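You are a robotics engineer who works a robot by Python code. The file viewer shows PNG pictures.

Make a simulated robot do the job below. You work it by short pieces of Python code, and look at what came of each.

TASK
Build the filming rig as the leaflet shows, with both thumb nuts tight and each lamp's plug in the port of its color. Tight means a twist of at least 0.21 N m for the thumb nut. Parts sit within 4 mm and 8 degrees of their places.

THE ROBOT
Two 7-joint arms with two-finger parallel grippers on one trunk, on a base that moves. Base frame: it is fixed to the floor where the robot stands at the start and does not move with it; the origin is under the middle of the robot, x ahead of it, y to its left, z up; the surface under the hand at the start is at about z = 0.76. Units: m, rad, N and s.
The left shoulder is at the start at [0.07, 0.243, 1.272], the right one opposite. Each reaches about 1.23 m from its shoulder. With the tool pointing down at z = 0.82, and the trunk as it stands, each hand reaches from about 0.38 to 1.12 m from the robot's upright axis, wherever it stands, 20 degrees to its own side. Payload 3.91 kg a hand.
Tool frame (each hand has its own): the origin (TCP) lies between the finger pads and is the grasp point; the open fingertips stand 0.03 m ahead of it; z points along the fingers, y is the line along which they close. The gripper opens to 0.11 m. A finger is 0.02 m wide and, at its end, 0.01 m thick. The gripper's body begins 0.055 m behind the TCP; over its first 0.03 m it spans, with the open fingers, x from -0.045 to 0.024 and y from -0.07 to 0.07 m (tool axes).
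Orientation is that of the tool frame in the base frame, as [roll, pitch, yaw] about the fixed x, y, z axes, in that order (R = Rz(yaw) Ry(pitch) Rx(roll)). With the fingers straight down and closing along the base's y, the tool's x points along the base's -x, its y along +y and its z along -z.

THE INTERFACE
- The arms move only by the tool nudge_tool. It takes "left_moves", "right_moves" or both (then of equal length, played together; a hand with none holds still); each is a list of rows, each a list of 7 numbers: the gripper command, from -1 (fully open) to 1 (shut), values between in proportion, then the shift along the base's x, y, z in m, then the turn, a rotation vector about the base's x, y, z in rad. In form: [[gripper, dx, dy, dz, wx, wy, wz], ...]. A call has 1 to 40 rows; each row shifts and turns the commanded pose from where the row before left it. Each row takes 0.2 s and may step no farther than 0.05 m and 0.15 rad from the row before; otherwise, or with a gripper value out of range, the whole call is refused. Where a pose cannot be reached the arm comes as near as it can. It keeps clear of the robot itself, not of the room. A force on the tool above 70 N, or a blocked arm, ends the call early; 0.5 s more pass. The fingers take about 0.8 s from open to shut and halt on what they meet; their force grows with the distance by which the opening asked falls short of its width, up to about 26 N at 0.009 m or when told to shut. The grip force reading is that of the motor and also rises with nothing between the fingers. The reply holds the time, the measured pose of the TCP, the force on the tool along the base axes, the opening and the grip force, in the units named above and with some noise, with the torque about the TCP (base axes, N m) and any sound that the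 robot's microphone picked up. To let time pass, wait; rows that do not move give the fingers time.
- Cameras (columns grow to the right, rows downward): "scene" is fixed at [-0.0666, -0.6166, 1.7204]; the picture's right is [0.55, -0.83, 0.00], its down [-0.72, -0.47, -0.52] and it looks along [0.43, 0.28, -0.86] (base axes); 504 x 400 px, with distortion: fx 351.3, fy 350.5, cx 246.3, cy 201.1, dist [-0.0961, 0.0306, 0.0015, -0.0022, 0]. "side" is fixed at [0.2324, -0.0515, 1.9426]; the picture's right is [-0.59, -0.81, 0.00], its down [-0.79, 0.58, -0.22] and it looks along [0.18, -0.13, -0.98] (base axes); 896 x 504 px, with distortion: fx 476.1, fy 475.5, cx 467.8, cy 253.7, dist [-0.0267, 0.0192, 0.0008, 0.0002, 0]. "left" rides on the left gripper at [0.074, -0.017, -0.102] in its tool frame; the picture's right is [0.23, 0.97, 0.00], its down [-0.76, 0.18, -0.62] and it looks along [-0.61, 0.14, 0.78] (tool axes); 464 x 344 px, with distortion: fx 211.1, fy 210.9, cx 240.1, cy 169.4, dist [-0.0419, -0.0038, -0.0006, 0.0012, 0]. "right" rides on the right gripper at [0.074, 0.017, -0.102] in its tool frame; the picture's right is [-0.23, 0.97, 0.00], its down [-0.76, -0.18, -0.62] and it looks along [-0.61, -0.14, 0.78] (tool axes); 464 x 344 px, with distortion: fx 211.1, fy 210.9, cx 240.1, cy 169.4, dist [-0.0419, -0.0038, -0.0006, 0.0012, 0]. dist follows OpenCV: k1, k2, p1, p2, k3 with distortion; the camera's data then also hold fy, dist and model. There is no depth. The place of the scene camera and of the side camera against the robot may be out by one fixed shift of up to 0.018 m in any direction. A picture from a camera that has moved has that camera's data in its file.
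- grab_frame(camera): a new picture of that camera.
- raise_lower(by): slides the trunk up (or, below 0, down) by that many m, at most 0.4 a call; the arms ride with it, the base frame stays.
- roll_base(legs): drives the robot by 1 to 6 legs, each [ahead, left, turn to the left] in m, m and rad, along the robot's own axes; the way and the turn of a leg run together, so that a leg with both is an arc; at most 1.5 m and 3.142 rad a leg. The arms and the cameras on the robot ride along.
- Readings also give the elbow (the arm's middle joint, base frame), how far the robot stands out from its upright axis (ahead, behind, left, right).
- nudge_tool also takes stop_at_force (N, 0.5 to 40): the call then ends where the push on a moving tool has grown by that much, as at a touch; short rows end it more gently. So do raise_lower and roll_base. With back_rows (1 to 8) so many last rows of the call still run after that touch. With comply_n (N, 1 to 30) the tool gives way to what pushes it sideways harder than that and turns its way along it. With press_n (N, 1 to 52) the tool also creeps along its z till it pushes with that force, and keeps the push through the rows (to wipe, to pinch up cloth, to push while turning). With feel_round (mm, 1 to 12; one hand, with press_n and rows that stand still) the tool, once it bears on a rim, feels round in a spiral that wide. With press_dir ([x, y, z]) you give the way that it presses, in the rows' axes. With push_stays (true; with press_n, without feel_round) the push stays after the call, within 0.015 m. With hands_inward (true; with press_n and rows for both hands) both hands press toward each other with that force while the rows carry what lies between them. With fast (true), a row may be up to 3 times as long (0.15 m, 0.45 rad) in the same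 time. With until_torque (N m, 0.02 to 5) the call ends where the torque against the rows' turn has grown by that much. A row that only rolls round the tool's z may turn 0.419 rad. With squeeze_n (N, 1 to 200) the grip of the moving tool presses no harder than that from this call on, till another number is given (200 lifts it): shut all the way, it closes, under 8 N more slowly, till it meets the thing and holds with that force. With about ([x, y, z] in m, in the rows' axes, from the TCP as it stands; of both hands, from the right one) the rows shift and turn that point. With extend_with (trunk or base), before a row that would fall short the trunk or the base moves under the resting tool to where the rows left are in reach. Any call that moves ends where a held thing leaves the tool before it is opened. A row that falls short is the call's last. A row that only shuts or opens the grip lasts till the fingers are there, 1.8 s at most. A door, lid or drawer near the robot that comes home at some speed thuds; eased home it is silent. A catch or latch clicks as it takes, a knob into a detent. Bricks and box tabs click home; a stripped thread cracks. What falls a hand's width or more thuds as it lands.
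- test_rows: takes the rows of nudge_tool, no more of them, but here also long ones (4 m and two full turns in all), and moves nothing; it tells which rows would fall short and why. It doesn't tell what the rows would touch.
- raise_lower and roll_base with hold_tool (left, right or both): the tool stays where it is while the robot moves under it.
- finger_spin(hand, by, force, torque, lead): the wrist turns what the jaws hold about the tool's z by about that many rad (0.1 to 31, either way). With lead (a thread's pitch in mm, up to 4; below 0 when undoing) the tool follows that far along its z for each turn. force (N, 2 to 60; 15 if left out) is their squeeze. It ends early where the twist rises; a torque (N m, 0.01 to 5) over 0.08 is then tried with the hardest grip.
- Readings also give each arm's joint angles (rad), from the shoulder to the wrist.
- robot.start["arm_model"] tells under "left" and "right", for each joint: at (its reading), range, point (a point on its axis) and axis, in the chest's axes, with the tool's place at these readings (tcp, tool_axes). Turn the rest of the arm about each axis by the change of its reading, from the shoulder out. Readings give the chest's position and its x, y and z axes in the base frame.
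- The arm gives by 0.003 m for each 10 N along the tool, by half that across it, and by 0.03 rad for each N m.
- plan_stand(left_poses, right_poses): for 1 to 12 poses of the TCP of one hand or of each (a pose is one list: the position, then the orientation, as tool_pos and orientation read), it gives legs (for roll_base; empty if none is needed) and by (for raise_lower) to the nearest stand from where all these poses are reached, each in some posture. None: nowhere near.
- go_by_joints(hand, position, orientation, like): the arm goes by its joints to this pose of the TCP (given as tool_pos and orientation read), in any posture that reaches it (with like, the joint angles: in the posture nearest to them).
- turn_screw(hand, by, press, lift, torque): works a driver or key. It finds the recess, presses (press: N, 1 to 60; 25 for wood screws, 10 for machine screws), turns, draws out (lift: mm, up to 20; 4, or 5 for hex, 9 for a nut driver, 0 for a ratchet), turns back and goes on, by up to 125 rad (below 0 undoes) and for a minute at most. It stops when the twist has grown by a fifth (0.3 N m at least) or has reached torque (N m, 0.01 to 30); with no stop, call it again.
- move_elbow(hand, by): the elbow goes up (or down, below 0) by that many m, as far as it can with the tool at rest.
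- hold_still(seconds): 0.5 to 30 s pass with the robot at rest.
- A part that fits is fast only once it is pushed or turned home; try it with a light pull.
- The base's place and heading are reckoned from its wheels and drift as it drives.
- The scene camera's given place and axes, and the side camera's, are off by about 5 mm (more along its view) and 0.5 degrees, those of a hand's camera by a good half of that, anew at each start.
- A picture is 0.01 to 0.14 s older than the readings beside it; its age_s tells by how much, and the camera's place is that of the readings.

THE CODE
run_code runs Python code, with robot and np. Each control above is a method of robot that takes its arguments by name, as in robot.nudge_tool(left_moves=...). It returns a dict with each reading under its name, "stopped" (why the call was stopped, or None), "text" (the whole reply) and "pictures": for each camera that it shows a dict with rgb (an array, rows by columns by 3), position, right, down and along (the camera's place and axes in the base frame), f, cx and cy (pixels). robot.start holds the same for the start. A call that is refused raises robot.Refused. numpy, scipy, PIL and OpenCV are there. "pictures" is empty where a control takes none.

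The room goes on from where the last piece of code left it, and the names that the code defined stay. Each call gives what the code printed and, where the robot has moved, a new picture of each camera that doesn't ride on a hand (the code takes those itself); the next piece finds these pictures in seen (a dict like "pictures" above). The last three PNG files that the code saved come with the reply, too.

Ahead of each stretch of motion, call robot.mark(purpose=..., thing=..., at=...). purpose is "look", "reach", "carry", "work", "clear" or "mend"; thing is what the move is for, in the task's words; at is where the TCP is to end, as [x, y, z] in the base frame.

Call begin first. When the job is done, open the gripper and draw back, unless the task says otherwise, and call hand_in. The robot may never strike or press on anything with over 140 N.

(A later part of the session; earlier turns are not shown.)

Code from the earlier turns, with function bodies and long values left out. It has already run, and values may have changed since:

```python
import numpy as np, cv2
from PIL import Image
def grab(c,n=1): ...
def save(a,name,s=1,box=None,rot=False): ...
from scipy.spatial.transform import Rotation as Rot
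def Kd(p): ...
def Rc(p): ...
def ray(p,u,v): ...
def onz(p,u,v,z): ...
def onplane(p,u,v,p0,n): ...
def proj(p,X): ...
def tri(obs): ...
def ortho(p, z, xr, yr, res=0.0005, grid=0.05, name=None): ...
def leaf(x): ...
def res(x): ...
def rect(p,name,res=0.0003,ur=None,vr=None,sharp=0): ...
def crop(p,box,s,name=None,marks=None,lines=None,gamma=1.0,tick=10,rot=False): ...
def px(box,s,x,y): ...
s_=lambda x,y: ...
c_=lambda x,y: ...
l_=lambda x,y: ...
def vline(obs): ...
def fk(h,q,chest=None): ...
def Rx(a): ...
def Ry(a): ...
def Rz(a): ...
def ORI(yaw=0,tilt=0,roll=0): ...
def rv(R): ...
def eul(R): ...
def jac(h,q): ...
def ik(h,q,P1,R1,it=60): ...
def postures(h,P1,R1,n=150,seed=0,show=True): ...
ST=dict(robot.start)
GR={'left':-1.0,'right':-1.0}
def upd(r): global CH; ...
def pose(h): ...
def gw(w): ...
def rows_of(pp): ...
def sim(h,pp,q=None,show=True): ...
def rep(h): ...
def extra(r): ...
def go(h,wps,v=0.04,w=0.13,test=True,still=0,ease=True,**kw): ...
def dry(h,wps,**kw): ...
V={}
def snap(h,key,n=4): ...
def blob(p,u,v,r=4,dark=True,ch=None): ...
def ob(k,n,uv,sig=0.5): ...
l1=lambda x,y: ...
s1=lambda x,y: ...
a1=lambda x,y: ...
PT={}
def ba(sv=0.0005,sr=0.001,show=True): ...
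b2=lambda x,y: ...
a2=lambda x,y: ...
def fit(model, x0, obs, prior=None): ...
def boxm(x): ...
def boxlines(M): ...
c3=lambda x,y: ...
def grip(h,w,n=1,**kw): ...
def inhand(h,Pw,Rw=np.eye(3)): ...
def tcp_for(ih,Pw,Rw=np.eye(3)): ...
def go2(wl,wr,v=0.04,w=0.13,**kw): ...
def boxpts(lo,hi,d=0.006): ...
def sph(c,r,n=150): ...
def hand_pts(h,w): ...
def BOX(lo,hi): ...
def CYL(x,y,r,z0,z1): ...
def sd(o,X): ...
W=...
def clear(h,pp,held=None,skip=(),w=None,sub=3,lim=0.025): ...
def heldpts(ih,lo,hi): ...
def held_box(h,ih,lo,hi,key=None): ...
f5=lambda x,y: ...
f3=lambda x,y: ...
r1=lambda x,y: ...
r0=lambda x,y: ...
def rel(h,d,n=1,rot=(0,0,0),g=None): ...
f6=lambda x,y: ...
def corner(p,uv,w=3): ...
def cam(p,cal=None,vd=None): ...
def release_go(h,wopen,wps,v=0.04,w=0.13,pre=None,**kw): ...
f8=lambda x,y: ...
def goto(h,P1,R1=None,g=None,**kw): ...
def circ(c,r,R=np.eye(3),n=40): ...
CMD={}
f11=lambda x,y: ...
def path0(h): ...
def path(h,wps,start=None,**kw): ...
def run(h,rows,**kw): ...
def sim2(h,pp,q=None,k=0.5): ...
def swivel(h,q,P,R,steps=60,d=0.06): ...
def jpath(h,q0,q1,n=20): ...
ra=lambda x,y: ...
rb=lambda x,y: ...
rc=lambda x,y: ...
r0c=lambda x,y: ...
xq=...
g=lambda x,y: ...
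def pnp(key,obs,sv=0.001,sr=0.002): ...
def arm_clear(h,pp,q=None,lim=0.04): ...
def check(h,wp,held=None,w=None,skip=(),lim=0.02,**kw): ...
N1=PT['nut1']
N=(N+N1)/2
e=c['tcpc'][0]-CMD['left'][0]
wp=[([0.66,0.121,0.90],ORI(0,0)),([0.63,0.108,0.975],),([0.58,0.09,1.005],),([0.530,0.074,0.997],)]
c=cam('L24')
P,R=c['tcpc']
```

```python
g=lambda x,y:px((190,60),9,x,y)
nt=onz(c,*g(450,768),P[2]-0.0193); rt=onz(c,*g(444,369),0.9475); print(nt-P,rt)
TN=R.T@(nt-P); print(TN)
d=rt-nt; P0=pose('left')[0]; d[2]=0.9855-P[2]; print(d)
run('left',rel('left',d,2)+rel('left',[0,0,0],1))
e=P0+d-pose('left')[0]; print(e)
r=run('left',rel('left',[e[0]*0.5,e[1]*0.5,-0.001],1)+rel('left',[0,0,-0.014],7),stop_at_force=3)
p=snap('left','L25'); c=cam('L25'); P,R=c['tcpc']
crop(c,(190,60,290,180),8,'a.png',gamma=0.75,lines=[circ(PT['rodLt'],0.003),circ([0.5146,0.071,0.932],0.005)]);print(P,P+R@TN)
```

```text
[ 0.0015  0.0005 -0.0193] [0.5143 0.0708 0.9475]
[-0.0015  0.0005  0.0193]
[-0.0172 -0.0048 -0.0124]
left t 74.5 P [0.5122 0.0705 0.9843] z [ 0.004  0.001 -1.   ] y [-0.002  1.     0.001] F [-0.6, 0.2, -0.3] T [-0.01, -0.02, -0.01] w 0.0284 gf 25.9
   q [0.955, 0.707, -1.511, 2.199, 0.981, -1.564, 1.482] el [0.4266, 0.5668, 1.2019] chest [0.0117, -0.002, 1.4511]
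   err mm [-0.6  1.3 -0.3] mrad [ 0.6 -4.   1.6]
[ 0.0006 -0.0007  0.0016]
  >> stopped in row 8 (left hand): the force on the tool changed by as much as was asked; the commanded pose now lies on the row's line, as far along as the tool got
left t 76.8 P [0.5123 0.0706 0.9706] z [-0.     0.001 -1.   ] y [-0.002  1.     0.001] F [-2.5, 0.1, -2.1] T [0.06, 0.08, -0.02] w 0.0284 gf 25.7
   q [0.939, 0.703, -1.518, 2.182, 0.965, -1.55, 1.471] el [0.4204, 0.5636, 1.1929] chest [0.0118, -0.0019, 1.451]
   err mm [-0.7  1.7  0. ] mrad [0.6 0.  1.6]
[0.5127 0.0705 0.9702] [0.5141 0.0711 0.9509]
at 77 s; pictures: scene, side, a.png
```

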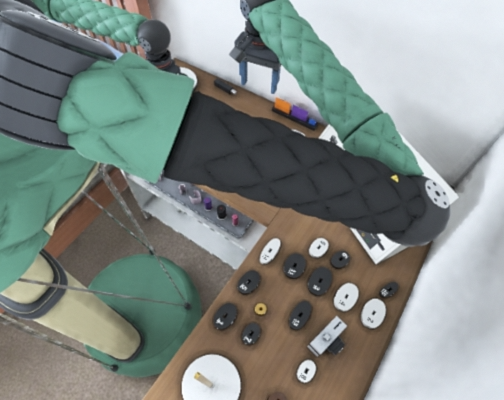

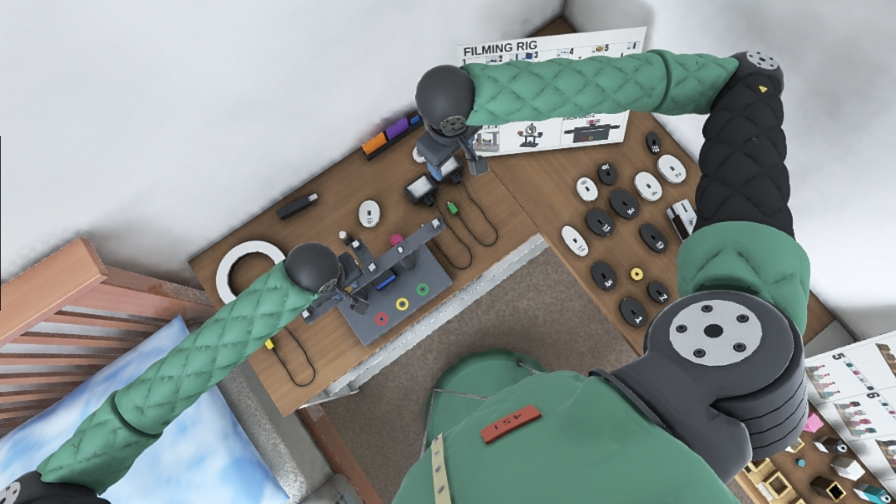

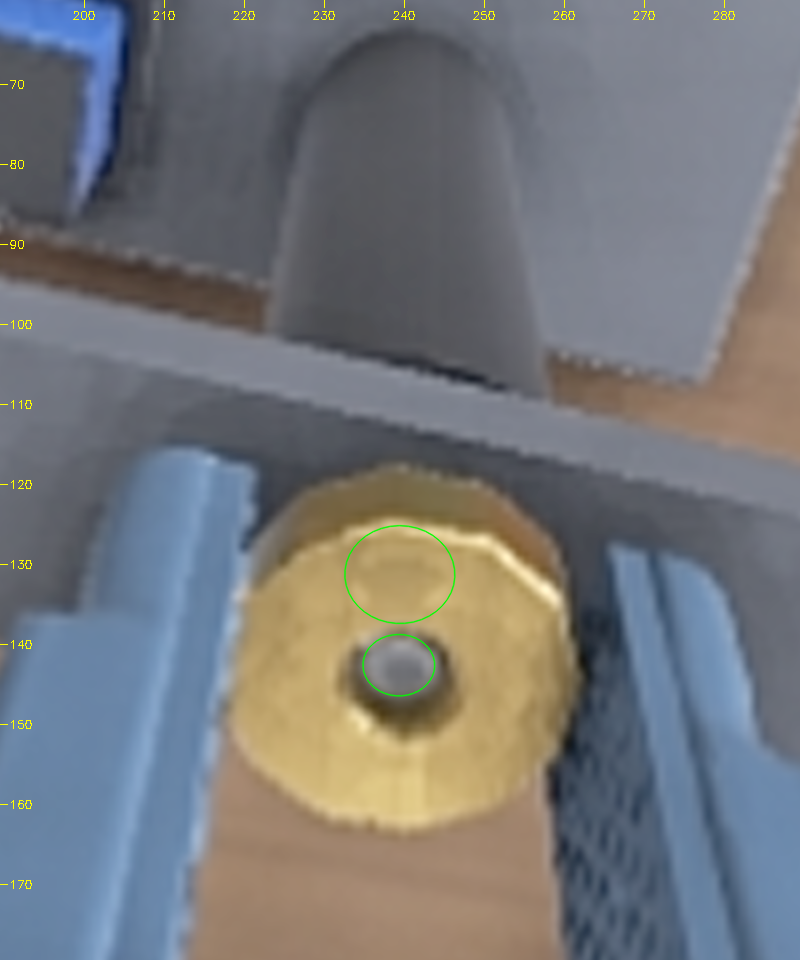

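```python
robot.mark(purpose='work',thing='thumb nut',at=[0.5144,0.071,0.9655])
run('left',[[gw(0.036),0,0,0,0,0,0],[gw(0.036),0.0013,0.0005,0,0,0,0]])
def spin(h,**kw):
    r=upd(robot.finger_spin(hand=h,**kw)); extra(r); rep(h); CMD[h]=pose(h); GR[h]=gw(ST[h+'_grip_width']); return r
r=spin('left',by=12,force=12,torque=0.28,lead=1.25)
p=snap('left','L26'); c=cam('L26'); P,R=c['tcpc']
crop(c,(170,60,310,190),7,'a.png',gamma=0.75,lines=[circ(PT['rodLt'],0.003),circ([0.5146,0.071,0.9509],0.0147)]);print(P)
```

```text
left t 77.8 P [0.5137 0.0685 0.97  ] z [ 0.008  0.006 -1.   ] y [-0.002  1.     0.006] F [0.2, 0.4, 0.8] T [-0.03, -0.01, 0.0] w 0.0363 gf 0.0
   q [0.942, 0.7, -1.52, 2.18, 0.96, -1.555, 1.475] el [0.4258, 0.5646, 1.1951] chest [0.0118, -0.0018, 1.4511]
   err mm [-0.6 -0.9 -0.6] mrad [ 5.6 -8.   1.6]
  >> fingers rolled: 12.008 | strokes: 5
left t 116.0 P [0.5141 0.0695 0.9681] z [ 0.008  0.007 -1.   ] y [ 0.536 -0.844 -0.002] F [0.7, 0.1, 1.3] T [0.0, 0.02, 0.0] w 0.0445 gf 0.1
   q [1.042, 0.702, -1.637, 2.18, 0.986, -1.478, -1.056] el [0.4457, 0.5616, 1.2257] chest [0.012, -0.0019, 1.4508]
[0.5135 0.0696 0.9676]
at 116 s; pictures: scene, side, a.png
```

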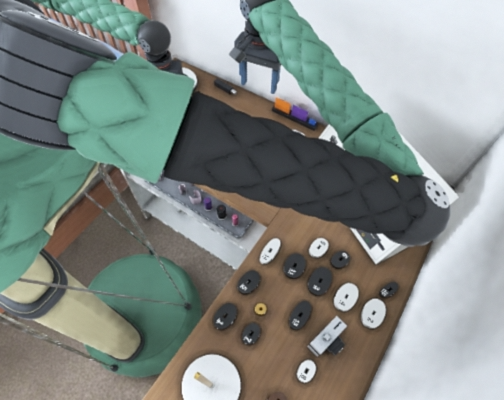

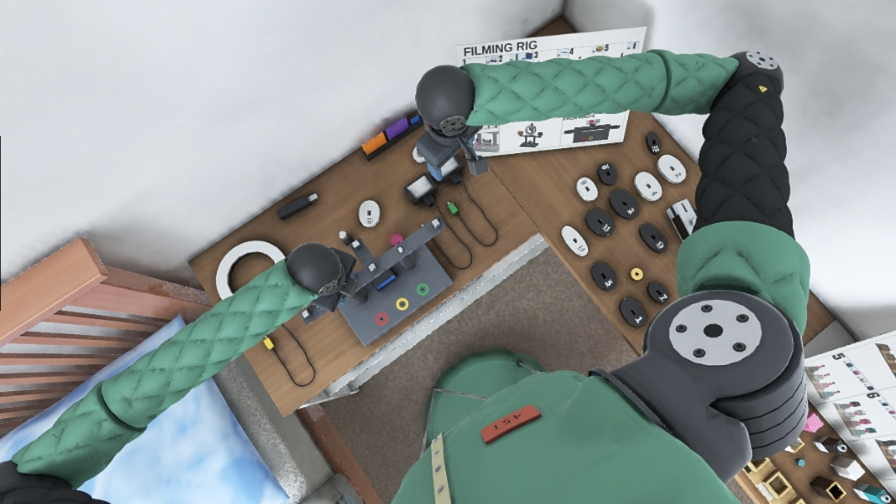

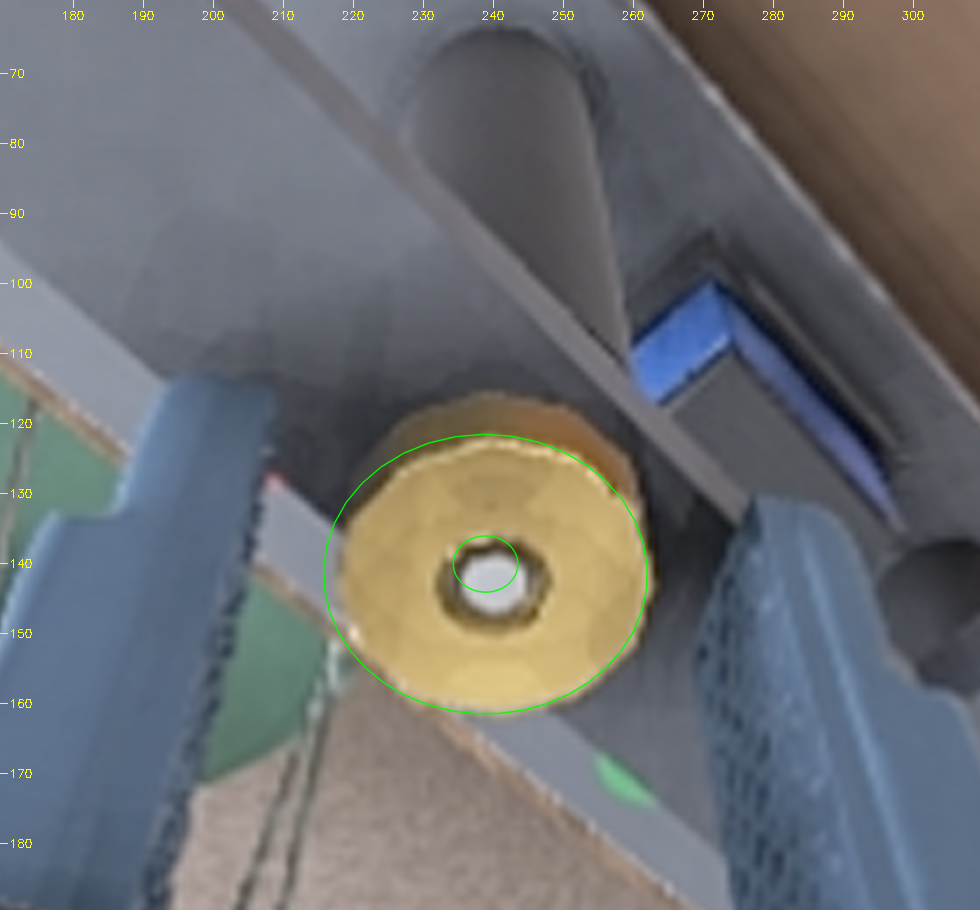

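```python
ob('L26','rodLt',px((170,60),7,494,583),0.3); ob('L24','rodLt',px((190,60),9,444,369),0.3); ob('L25','rodLt',px((190,60),8,400,664),0.4)
r=spin('left',by=22,force=12,torque=0.28,lead=1.25)
p=snap('left','L27'); c=cam('L27'); P,R=c['tcpc']
crop(c,(170,60,310,190),7,'a.png',gamma=0.75,lines=[circ(PT['rodLt'],0.003),circ([0.5146,0.071,0.9457],0.0147)]);print(P)
```

```text
>> fingers rolled: 17.628 | strokes: 7
left t 176.6 P [0.5133 0.0724 0.9641] z [ 0.013 -0.006 -1.   ] y [-0.978 -0.208 -0.012] F [0.2, -0.2, -0.7] T [0.0, 0.03, -0.01] w 0.0441 gf 0.0
   q [1.166, 0.698, -1.78, 2.183, 1.018, -1.375, -2.927] el [0.4662, 0.5623, 1.271] chest [0.0119, -0.0011, 1.4489]
[0.5131 0.0726 0.9645]
at 177 s; pictures: scene, side, a.png
```

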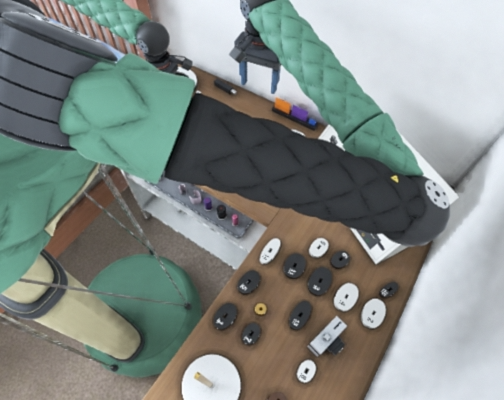

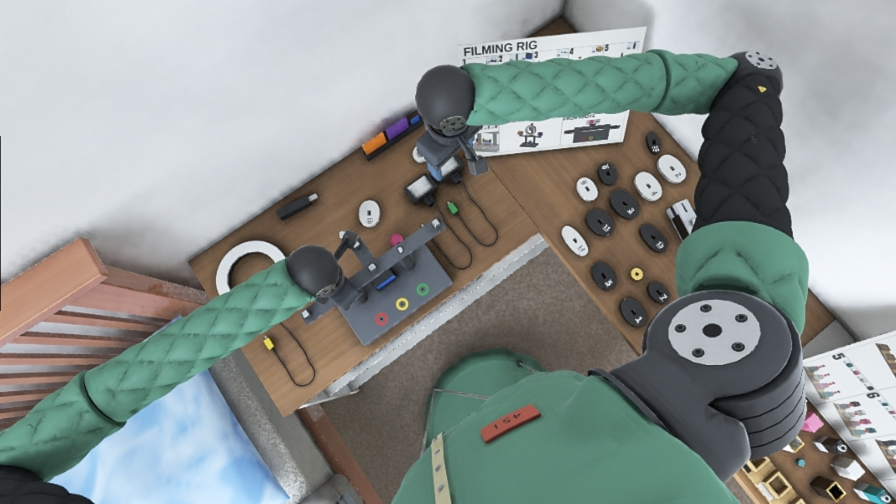

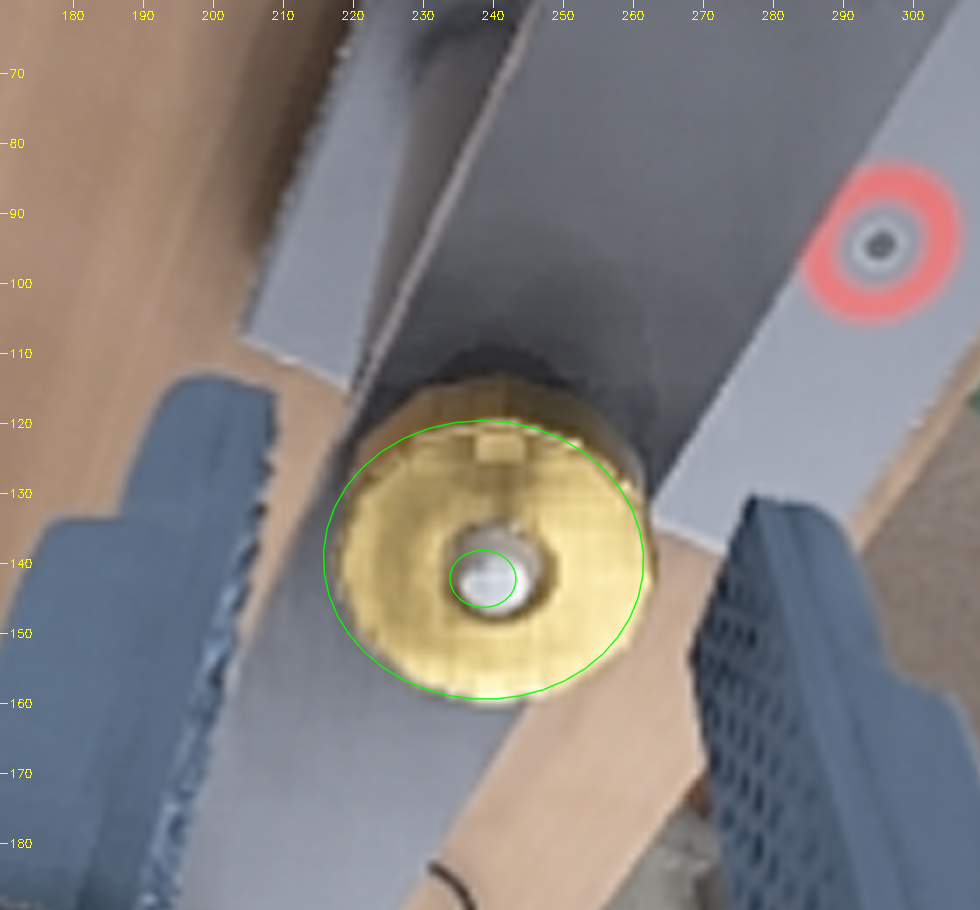

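```python
print(r['text']); print(r['stopped'])
g=lambda x,y:px((170,60),7,x,y)
ob('L27','rodLt',g(494,582),0.3); ob('L27','portR',g(880,244),0.3)
a=np.hstack([crop(V[k],(210,108,270,168),7,gamma=0.8,tick=0) for k in('L25','L26','L27')]); Image.fromarray(a).save('a.png')
```

```text
t: 176.6
left_tool_pos: [0.5133, 0.0724, 0.9641]
left_orientation: [-3.13, -0.009, -1.361]
left_force: [0.2, -0.2, -0.7]
left_mean force: [0.6, 0.05, -0.11]
left_torque: [0.0, 0.03, -0.01]
left_grip_width: 0.0441
left_gripper_force: 0.0
left_joint angles: [1.166, 0.698, -1.78, 2.183, 1.018, -1.375, -2.927]
left_elbow: [0.4662, 0.5623, 1.271]
right_tool_pos: [0.5483, -0.2385, 1.1374]
right_orientation: [-3.137, 0.002, -2.971]
right_force: [0.2, -0.3, -0.7]
right_mean force: [-0.08, 0.03, -0.03]
right_torque: [-0.01, 0.01, 0.01]
right_grip_width: 0.0702
right_gripper_force: 0.1
right_joint angles: [0.77, 0.974, -0.929, 2.327, 1.206, -1.808, 0.995]
right_elbow: [0.3137, -0.6744, 1.2305]
trunk travel left (down, up): [-0.896, 0.044]
robot x, y, heading: [-0.0039, 0.0019, 0.004]
stands out: [0.607, 0.27, 0.646, 0.766]
chest position: [0.0119, -0.0011, 1.4489]
chest axes: [[1.0, 0.0, -0.0081], [0.0, 1.0, 0.0011], [0.0081, -0.0011, 1.0]]
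fingers rolled: 17.628
strokes: 7
None
at 177 s; pictures: a.png
```

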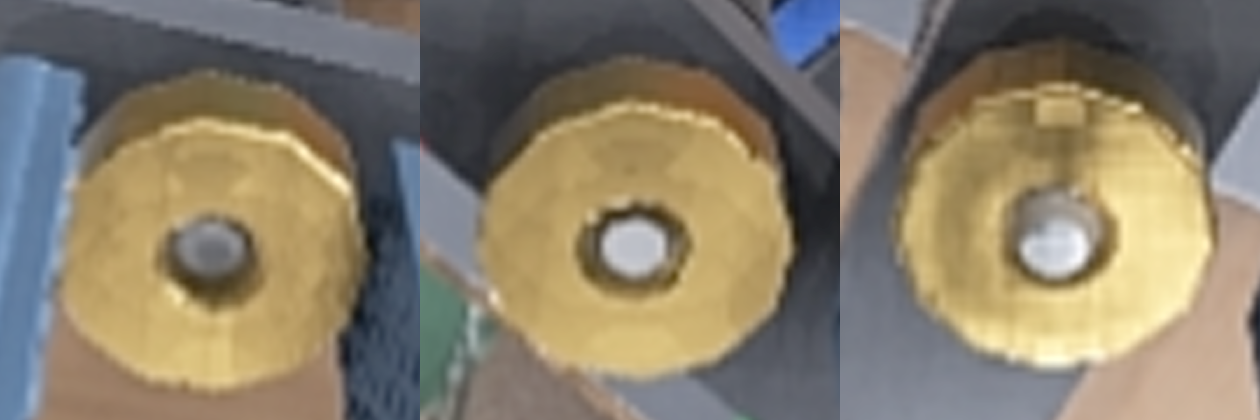

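```python
r=spin('left',by=7,force=12,torque=0.28,lead=1.25)
p=snap('left','L28'); c=cam('L28'); P,R=c['tcpc']
crop(c,(170,60,310,190),7,'a.png',gamma=0.75,lines=[circ(PT['rodLt'],0.003),circ([0.5146,0.071,0.9457],0.0147)]);print(P)
```

```text
>> fingers rolled: 6.999 | strokes: 5
left t 222.4 P [0.5126 0.0686 0.9646] z [ 0.007 -0.007 -1.   ] y [ 0.883 -0.469  0.01 ] F [-0.7, 0.5, -0.2] T [0.0, 0.02, 0.05] w 0.0446 gf 0.0
   q [0.775, 0.688, -1.34, 2.18, 0.894, -1.644, -0.67] el [0.3847, 0.5562, 1.1389] chest [0.0103, -0.0021, 1.449]
[0.5132 0.069  0.9648]
at 222 s; pictures: scene, side, a.png
```

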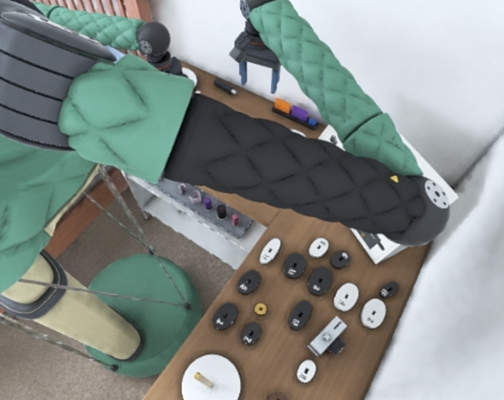

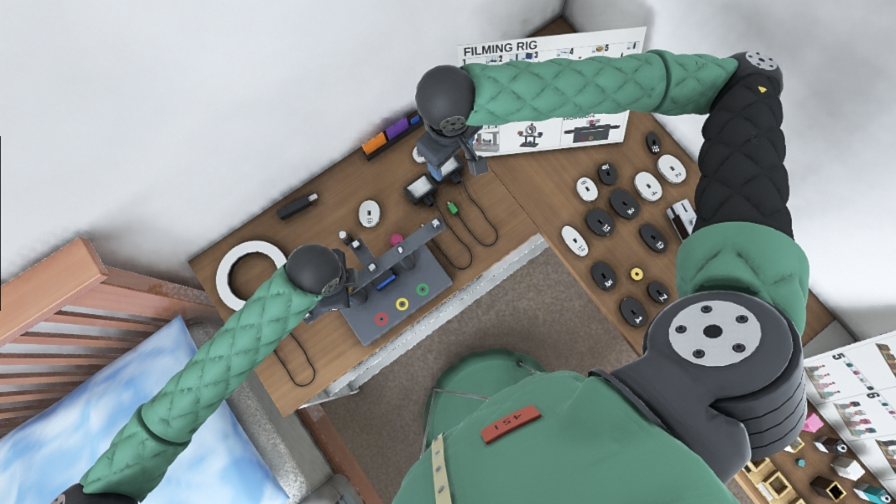

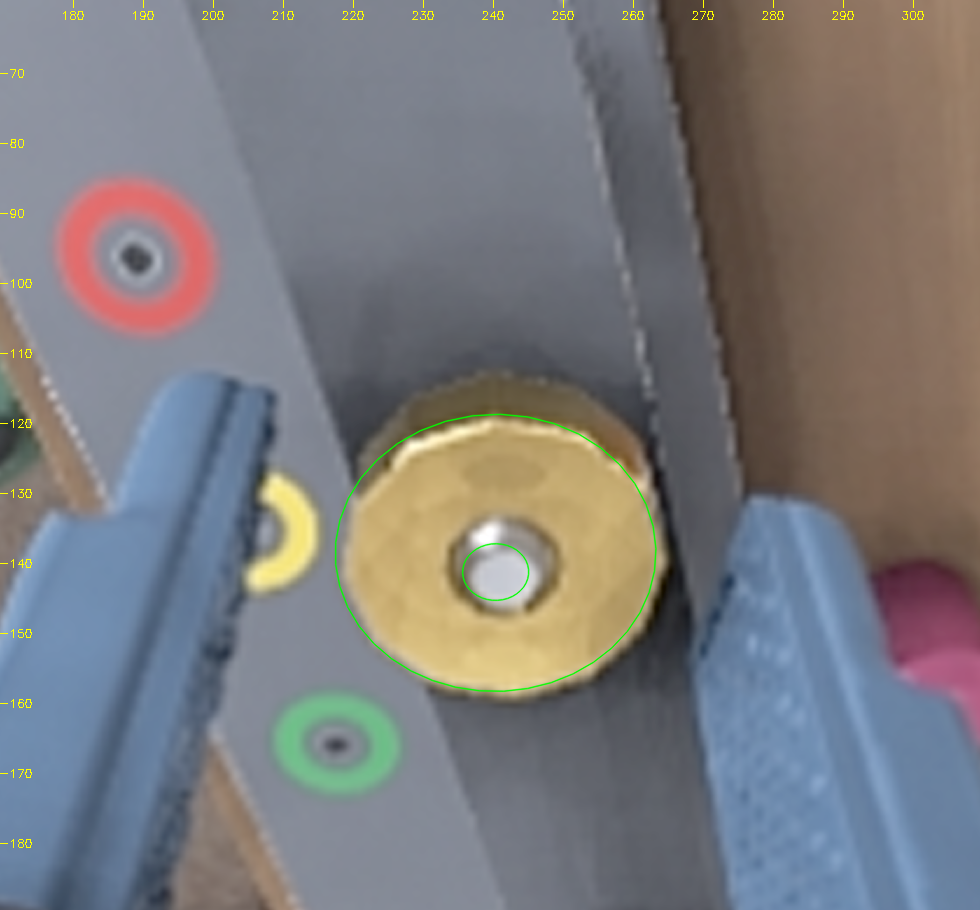

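```python
g=lambda x,y:px((170,60),7,x,y)
ob('L28','rodLt',g(500,575),0.3); ob('L28','portR',g(136,258),0.3); ob('L28','portG',g(336,744),0.3)
grip('left',0,squeeze_n=200)
r=run('left',[[1,0,0,0,0,0,-0.03]]*12+[[1,0,0,0,0,0,0]]*2,until_torque=0.26)
print(r['text'])
```

```text
left t 223.1 P [0.5131 0.0686 0.9643] z [ 0.006 -0.007 -1.   ] y [ 0.883 -0.469  0.009] F [2.1, -0.3, 0.8] T [0.1, 0.03, 0.02] w 0.0282 gf 26.2
   q [0.775, 0.686, -1.34, 2.178, 0.894, -1.644, -0.67] el [0.3845, 0.5582, 1.1385] chest [0.0104, -0.0021, 1.449]
   err mm [ 0.5  0.  -0.3] mrad [ 0.5  0.9 -0. ]
  >> stopped in row 3 (left hand): the torque grew by the amount asked; the commanded pose is now the measured one
left t 223.9 P [0.5137 0.0699 0.9652] z [ 0.005 -0.013 -1.   ] y [ 0.878 -0.479  0.011] F [1.2, -1.7, 0.3] T [0.13, 0.19, -0.08] w 0.0282 gf 25.6
   q [0.775, 0.689, -1.34, 2.18, 0.897, -1.637, -0.684] el [0.3847, 0.5581, 1.1407] chest [0.0106, -0.0025, 1.449]
   err mm [0. 0. 0.] mrad [0. 0. 0.]
t: 223.9
left_tool_pos: [0.5137, 0.0699, 0.9652]
left_orientation: [3.131, 0.009, 1.071]
left_force: [1.2, -1.7, 0.3]
left_torque: [0.13, 0.19, -0.08]
left_grip_width: 0.0282
left_gripper_force: 25.6
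left_joint angles: [0.775, 0.689, -1.34, 2.18, 0.897, -1.637, -0.684]
left_elbow: [0.3847, 0.5581, 1.1407]
right_tool_pos: [0.5483, -0.2386, 1.1373]
right_orientation: [-3.137, 0.002, -2.971]
right_force: [-1.0, 0.2, -0.5]
right_torque: [-0.03, 0.0, -0.04]
right_grip_width: 0.0702
right_gripper_force: 0.0
right_joint angles: [0.77, 0.972, -0.929, 2.325, 1.206, -1.808, 0.995]
right_elbow: [0.3167, -0.6721, 1.2294]
left joints allow a turn about the tool's z of: [2.793, -4.014]
trunk travel left (down, up): [-0.894, 0.046]
robot x, y, heading: [-0.0039, 0.0019, 0.004]
stands out: [0.607, 0.27, 0.643, 0.766]
chest position: [0.0106, -0.0025, 1.449]
chest axes: [[1.0, -0.0001, -0.0077], [0.0001, 1.0, 0.0014], [0.0077, -0.0014, 1.0]]
stopped in row 3 (left hand): the torque grew by the amount asked; the commanded pose is now the measured one
at 224 s; pictures: scene, side
```

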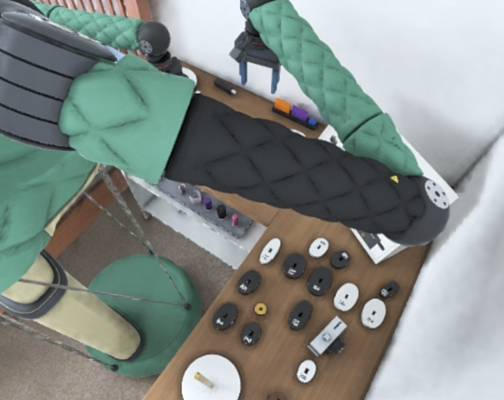

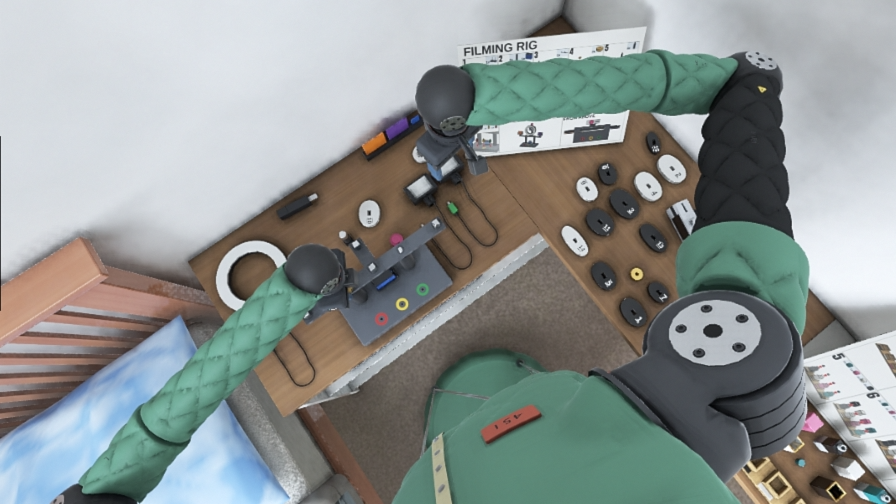

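```python
S5=grab('side',8);C5=grab('scene',8);S5['hand']='side';C5['hand']='scene';V['S5']=S5;V['C5']=C5
ba(sv=0.0006,sr=0.0008,show=False); print(PT['rodLt'],PT['rodRt'])
def darkline(p,pts,hw=4,axis=0):
    g=cv2.GaussianBlur(p['rgb'].astype(np.float32).mean(2),(0,0),0.7); out=[]
    for u,v in pts:
        u=int(round(u));v=int(round(v)); s=g[v,u-hw:u+hw+1]; i=int(np.clip(s.argmin(),1,2*hw-1)); d=0.5*(s[i-1]-s[i+1])/(s[i-1]-2*s[i]+s[i+1]); out.append((u-hw+i+d,v))
    return out
ds=darkline(S5,[(565.5-0.28*v,v) for v in range(1,12,2)]); dc=darkline(C5,[(503-(v-128)*0.82,v) for v in range(134,180,5)])
print(np.round(ds,1).tolist(),np.round(dc,1).tolist())
print(vline([(cam('S5'),u,v) for u,v in ds]+[(cam('C5'),u,v) for u,v in dc])[0])
crop(cam('S5'),(530,0,600,45),16,'a.png',gamma=0.8,lines=[[[0.859,-0.5,0.76],[0.859,-0.84,0.76],[0.5,-0.84,0.76]]])
# gripper body corners seen by the hand camera, in the tool frame
c=cam('L17'); P,R=c['tcpc']
for q in((200,543),(1215,703),(50,712)):
    uv=px((0,0),3,*q); print([(R.T@(onplane(c,*uv,P+R@[0,0,z],R[:,2])-P)).round(4) for z in(-0.055,-0.07)], (R.T@(onplane(c,*uv,P+R@[0.024,0,0],R[:,0])-P)).round(4))
def tl(p,h,key,lo,hi):
    P,R=V[key]['tcp']; M={(i,j,k):P+R@np.array([(lo[0],0,hi[0])[i+1],(lo[1],0,hi[1])[j+1],(lo[2],hi[2])[k]]) for i in(-1,1) for j in(-1,1) for k in(0,1)}; return boxlines(M)
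crop(cam('S2'),(215,310,345,410),10,'b.png',gamma=0.7,lines=tl(0,'left','L2',[-0.045,-0.07,-0.085],[0.024,0.07,-0.055]))
crop(cam('C0'),(165,0,230,90),12,'c.png',gamma=0.7,lines=tl(0,'left','L0',[-0.045,-0.07,-0.085],[0.024,0.07,-0.055]));
```

```text
cost 116.3 dof 236
left [-2.2  0.9  4.1  3.1 -7.1 -2.3] +- [0.4 0.3 0.8 0.9 1.2 1.5]
right [ 0.3 -2.5  1.7 -0.1 -0.8  0.8] +- [1.2 1.4 1.3 2.5 3.1 2.3]
side [  7.8   1.5 -10.3   2.3   0.4  -2.8] +- [2.9 3.  2.7 2.5 2.6 1.7]
scene [10.4  8.5 -8.9  1.7 -3.8  5.8] +- [3.5 4.1 4.  3.2 3.  2.5]
C0 rms 0.12 []
L0 rms 0.22 []
L1 rms 0.37 [('rodRb', [1.3, -0.6])]
L11 rms 0.21 []
L12 rms 0.17 []
L15 rms 0.27 []
L16 rms 0.26 []
L17 rms 0.09 []
L19 rms 0.08 []
L2 rms 0.22 []
L24 rms 0.02 []
L25 rms 0.02 []
L26 rms 0.08 []
L27 rms 0.06 []
L28 rms 0.15 []
L3 rms 0.44 []
L5 rms 0.22 []
L6 rms 0.21 []
L7 rms 0.24 []
L8 rms 0.7 [('rodLt', [-1.5, -2.0])]
R0 rms 0.12 []
R1 rms 0.54 [('rodRb', [-0.8, -1.9])]
S0 rms 0.14 []
S1 rms 0.1 []
[0.5141 0.0705 0.9476] [ 0.5143 -0.0698  0.9476]
[[565.0, 1.0], [564.5, 3.0], [564.0, 5.0], [563.3, 7.0], [563.1, 9.0], [562.4, 11.0]] [[498.6, 134.0], [495.1, 139.0], [490.0, 144.0], [485.8, 149.0], [482.6, 154.0], [477.9, 159.0], [473.5, 164.0], [469.0, 169.0], [465.1, 174.0], [460.4, 179.0]]
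[ 0.8565 -0.8352]
[array([ 0.0216, -0.056 , -0.055 ]), array([ 0.0389, -0.0422, -0.07  ])] [ 0.024  -0.0541 -0.0571]
[array([ 0.0217,  0.0567, -0.055 ]), array([ 0.039 ,  0.0314, -0.07  ])] [ 0.024   0.0534 -0.057 ]
[array([-0.0171, -0.0869, -0.055 ]), array([ 0.0136, -0.0624, -0.07  ])] [ 0.024  -0.0541 -0.0751]
at 224 s; pictures: a.png, b.png, c.png
```

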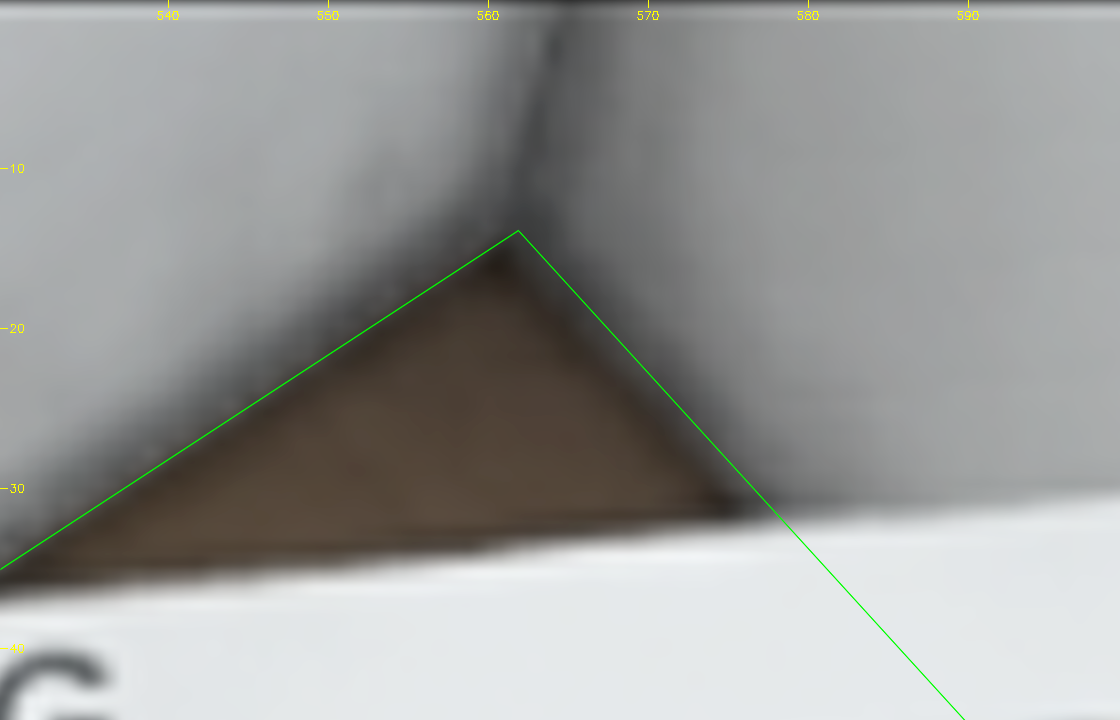

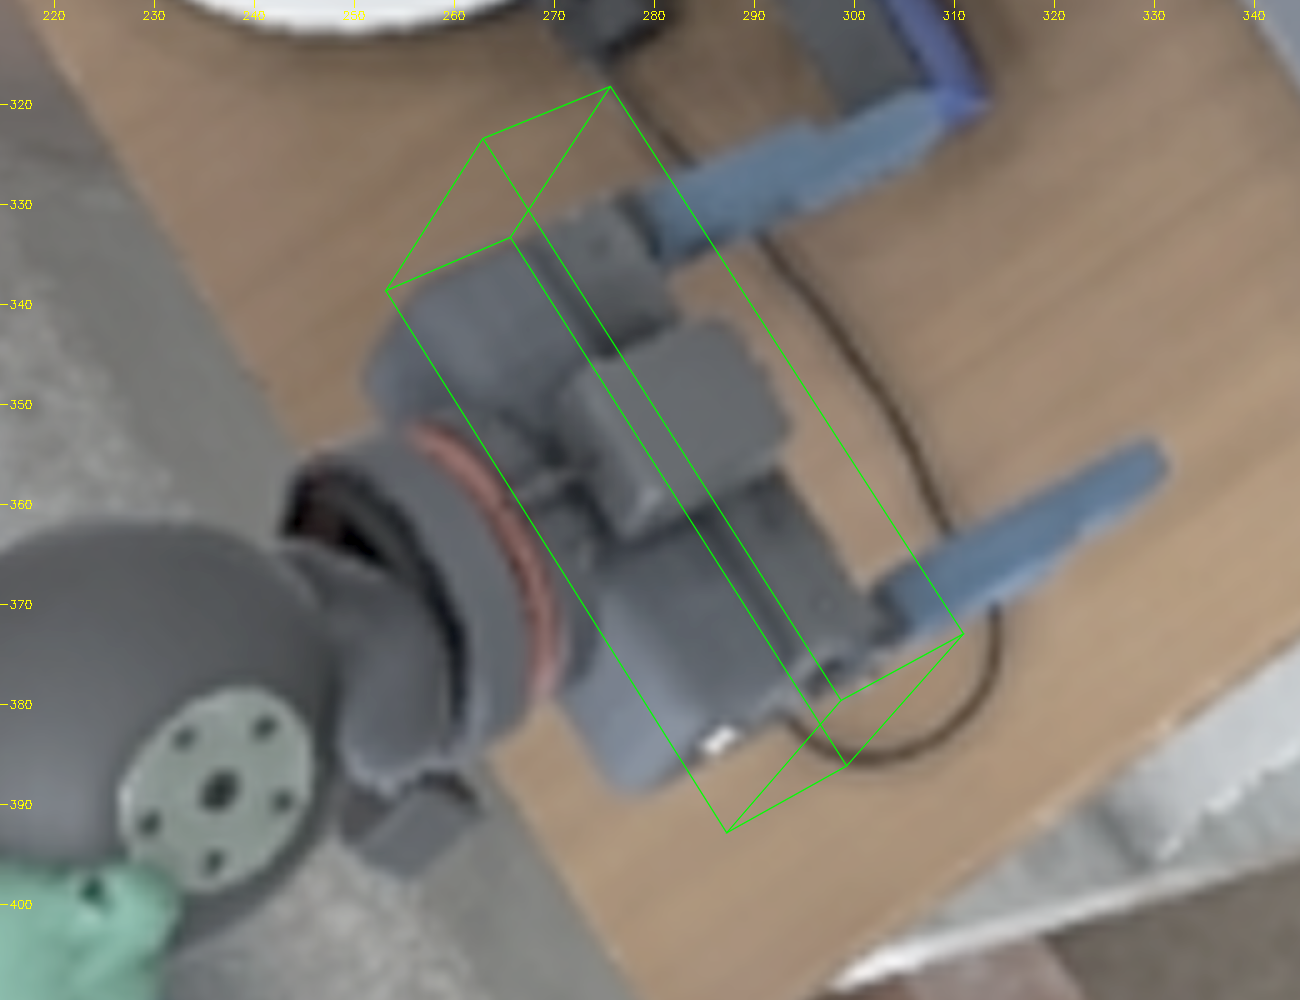

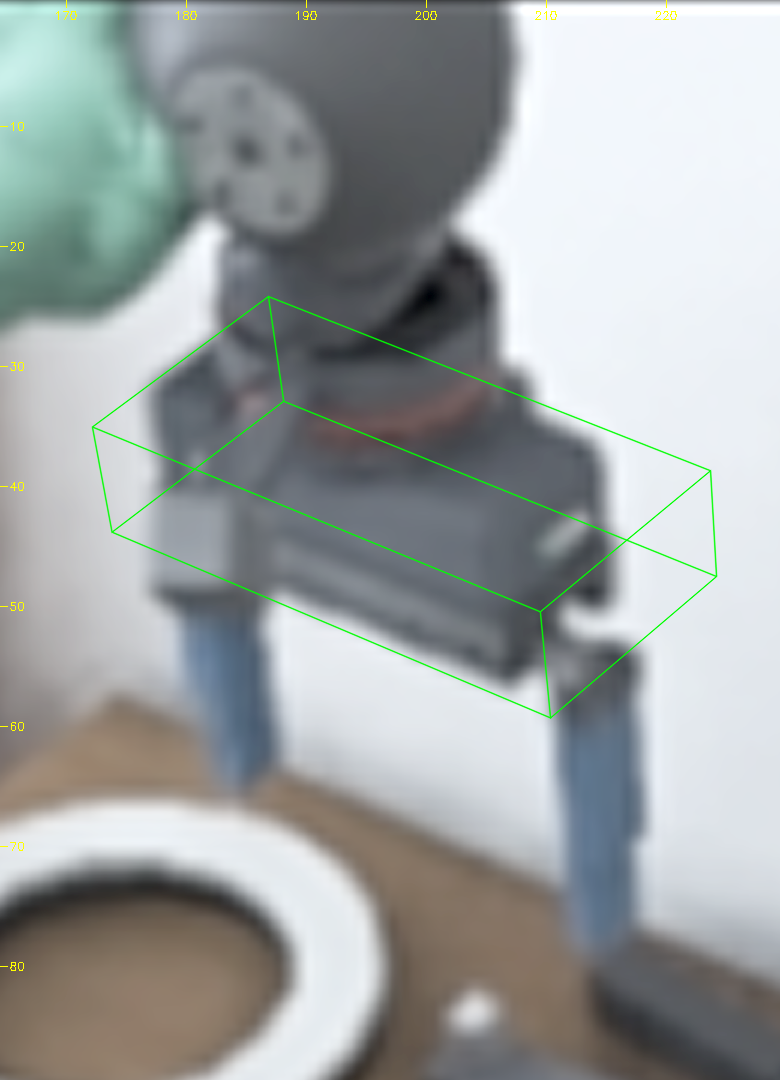

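```python
def hand_pts(h,w):
    s=-1 if h=='left' else 1; f=[]
    for sg in(1,-1):
        for lo,hi in(([-0.009,w/2,0.012],[0.009,w/2+0.011,0.03]),([-0.011,w/2,-0.055],[0.011,w/2+0.018,0.012])):
            f.append(boxpts(lo,hi,0.004)*[1,sg,1])
    return dict(fingers=np.vstack(f),body=np.vstack([boxpts([-0.025,-0.056,-0.085],[0.024,0.056,-0.055]),boxpts([-0.045,-0.02,-0.09],[0.0,0.02,-0.055]),boxpts([-0.032,-0.057,-0.12],[0.032,0.057,-0.08]),sph([0,0,-0.135],0.042),sph([0,0,-0.19],0.052)]),
      cam=boxpts([0.055,s*0.017-0.022,-0.135],[0.102,s*0.017+0.022,-0.087]))
W['wall']=BOX([0.858,-1,0],[1,1,2]); W['wallR']=BOX([-1,-1,0],[1,-0.836,2]); W['nutL']=CYL(0.5141,0.0705,0.015,0.932,0.948)
Rq=Rz(np.degrees(xq[2])); cq=np.array([xq[0],xq[1],0.771])
def post_grasp(al=13,be=30,s=0.062,ht=0.0125):
    R=Rot.from_rotvec(-np.radians(al)*Rq[:,1]).as_matrix()@ORI(np.degrees(xq[2])-90,-be)
    C=cq+Rq[:,1]*(xq[4]/2-s)                      # on the post's axis
    C=C+[0,0,0.004]; tip=C+R[:,2]*(0.76+ht-C[2])/R[2,2]
    return tip-0.03*R[:,2],R
Gq,RGq=post_grasp(); print(Gq,RGq[:,2],RGq[:,1])
P,R=pose('left')
wp=[([P[0],P[1],1.005],),([0.58,0.06,1.02],ORI(-110,-5),0.036),([0.72,0.02,0.93],RGq),(Gq-0.055*RGq[:,2],RGq)]
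check('left',wp+[(Gq,)],w=0.036,skip=('post',))
# post frame: origin at the socket's mouth, z toward the tang
Rpost=np.c_[Rq[:,0],Rq[:,2],-Rq[:,1]]; print(np.linalg.det(Rpost))
Opost=cq+Rq[:,1]*xq[4]/2
IHP=(RGq.T@(Opost-Gq),RGq.T@Rpost)
Pp,Rp=tcp_for(IHP,[0.5762,0.0004,0.932]); print(Pp,Rp[:,2],Rp[:,1])
HP=heldpts(IHP,[-0.011,-0.011,0],[0.011,0.011,0.106])
wq=[(Gq,RGq),(Gq+[-0.025,0,0.06],),([0.72,0.07,0.99],Rot.from_rotvec(rv(Rp@RGq.T)*0.5).as_matrix()@RGq),(Pp+[0.04,0.02,0.04],Rp),(Pp+[0,0,0.03],),(Pp,)]
check('left',wp+wq,w=0.022,skip=('post',));
```

```text
[0.8048 0.0528 0.7978] [ 0.2565  0.4713 -0.8438] [ 0.9665 -0.1232  0.225 ]
13 rows every row is in reach
  clr ('fingers', 'table') 1.6 at [0.805 0.053 0.798]
  clr ('fingers', 'nutL') 2.8 at [0.514 0.07  0.97 ]
  clr ('fingers', 'bar') 8.1 at [0.514 0.07  0.97 ]
  clr ('body', 'wall') 13.1 at [0.805 0.053 0.798]
  clr ('fingers', 'rodL') 13.4 at [0.514 0.07  0.97 ]
  clr ('fingers', 'wall') 15.3 at [0.805 0.053 0.798]
sim2 elbow min [0.391  0.352  1.1445] max [0.5321 0.5572 1.2071] err 0.0 q [ 1.03  0.27 -1.7   1.24  0.67 -1.52 -0.43]
  arm []
1.0
[0.5709 0.0272 1.0075] [ 0.1948 -0.8438 -0.5   ] [ 0.9744  0.225  -0.    ]
29 rows every row is in reach
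  clr ('fingers', 'nutL') -4.2 at [0.514 0.07  0.97 ]
  clr ('fingers', 'rodL') 6.4 at [0.514 0.07  0.97 ]
  clr ('fingers', 'bar') 8.1 at [0.514 0.07  0.97 ]
  clr ('fingers', 'table') 10.0 at [0.803 0.049 0.805]
  clr ('body', 'wall') 15.2 at [0.803 0.049 0.805]
  clr ('cam', 'pL') 16.6 at [0.571 0.027 1.008]
sim2 elbow min [0.3008 0.3527 1.1445] max [0.5319 0.6346 1.2068] err 0.0 q [ 0.61  0.85 -1.19  2.1   1.22 -0.52 -0.41]
  arm []
at 224 s; pictures: scene, side
```

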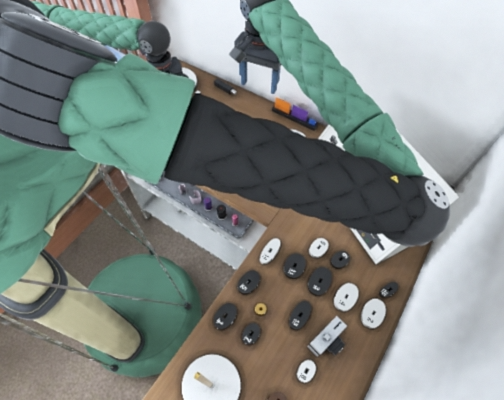

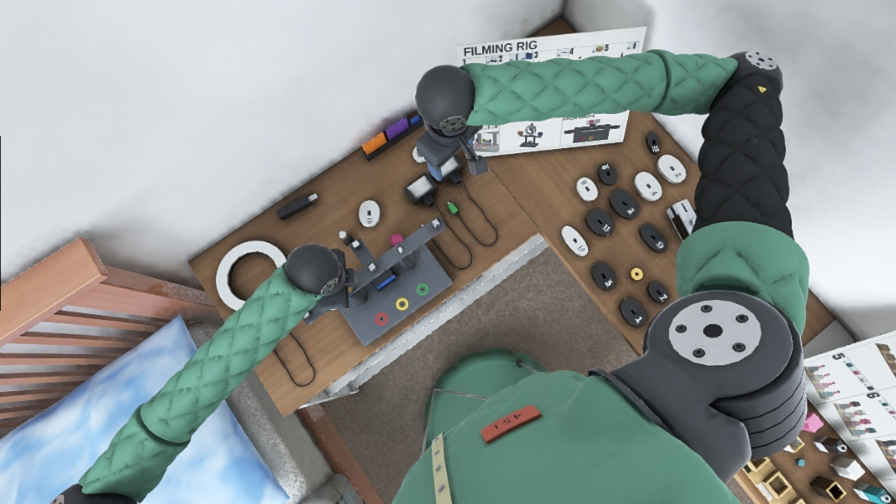

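```python
Gq,RGq=post_grasp(7,33,0.064,0.0115); print(Gq,RGq[:,2],RGq[:,1])
P,R=pose('left')
wp=[([P[0],P[1],1.005],),([0.58,0.06,1.02],ORI(-110,-5),0.038),([0.72,0.02,0.93],RGq),(Gq-0.055*RGq[:,2],RGq)]
check('left',wp+[(Gq,)],w=0.036,skip=('post',))
robot.mark(purpose='reach',thing='camera post',at=list(Gq))
release_go('left',0.042,wp)
p=snap('left','L29'); c=cam('L29')
crop(c,(120,20,360,200),5,'a.png',gamma=0.7,lines=boxlines(boxm(xq))+[[[0.859,-0.1,0.76],[0.859,0,0.76],[0.859,0.1,0.76],[0.859,0.2,0.76]]]);
```

```text
[0.8071 0.0499 0.7965] [ 0.1703  0.5273 -0.8324] [ 0.9846 -0.1255  0.1219]
13 rows every row is in reach
  clr ('fingers', 'nutL') 2.8 at [0.514 0.07  0.97 ]
  clr ('fingers', 'table') 3.1 at [0.807 0.05  0.796]
  clr ('body', 'wall') 4.2 at [0.807 0.05  0.796]
  clr ('fingers', 'bar') 8.2 at [0.514 0.07  0.97 ]
  clr ('fingers', 'wall') 13.0 at [0.807 0.05  0.796]
  clr ('fingers', 'rodL') 13.4 at [0.514 0.07  0.97 ]
sim2 elbow min [0.3911 0.323  1.1446] max [0.5503 0.5572 1.2293] err 0.0 q [ 1.08  0.22 -1.78  1.17  0.8  -1.55 -0.47]
  arm [(('fore', 'wall'), 38)]
left t 227.6 P [0.7986 0.0204 0.844 ] z [ 0.168  0.533 -0.829] y [ 0.985 -0.124  0.12 ] F [0.3, 0.0, -0.8] T [0.0, 0.0, -0.01] w 0.0382 gf 0.1
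   q [1.063, 0.239, -1.67, 1.29, 0.745, -1.691, -0.464] el [0.5367, 0.3338, 1.1874] chest [0.014, -0.0051, 1.4489]
   err mm [ 0.9 -0.5  1.7] mrad [5.9 1.2 2. ]
at 228 s; pictures: scene, side, a.png
```

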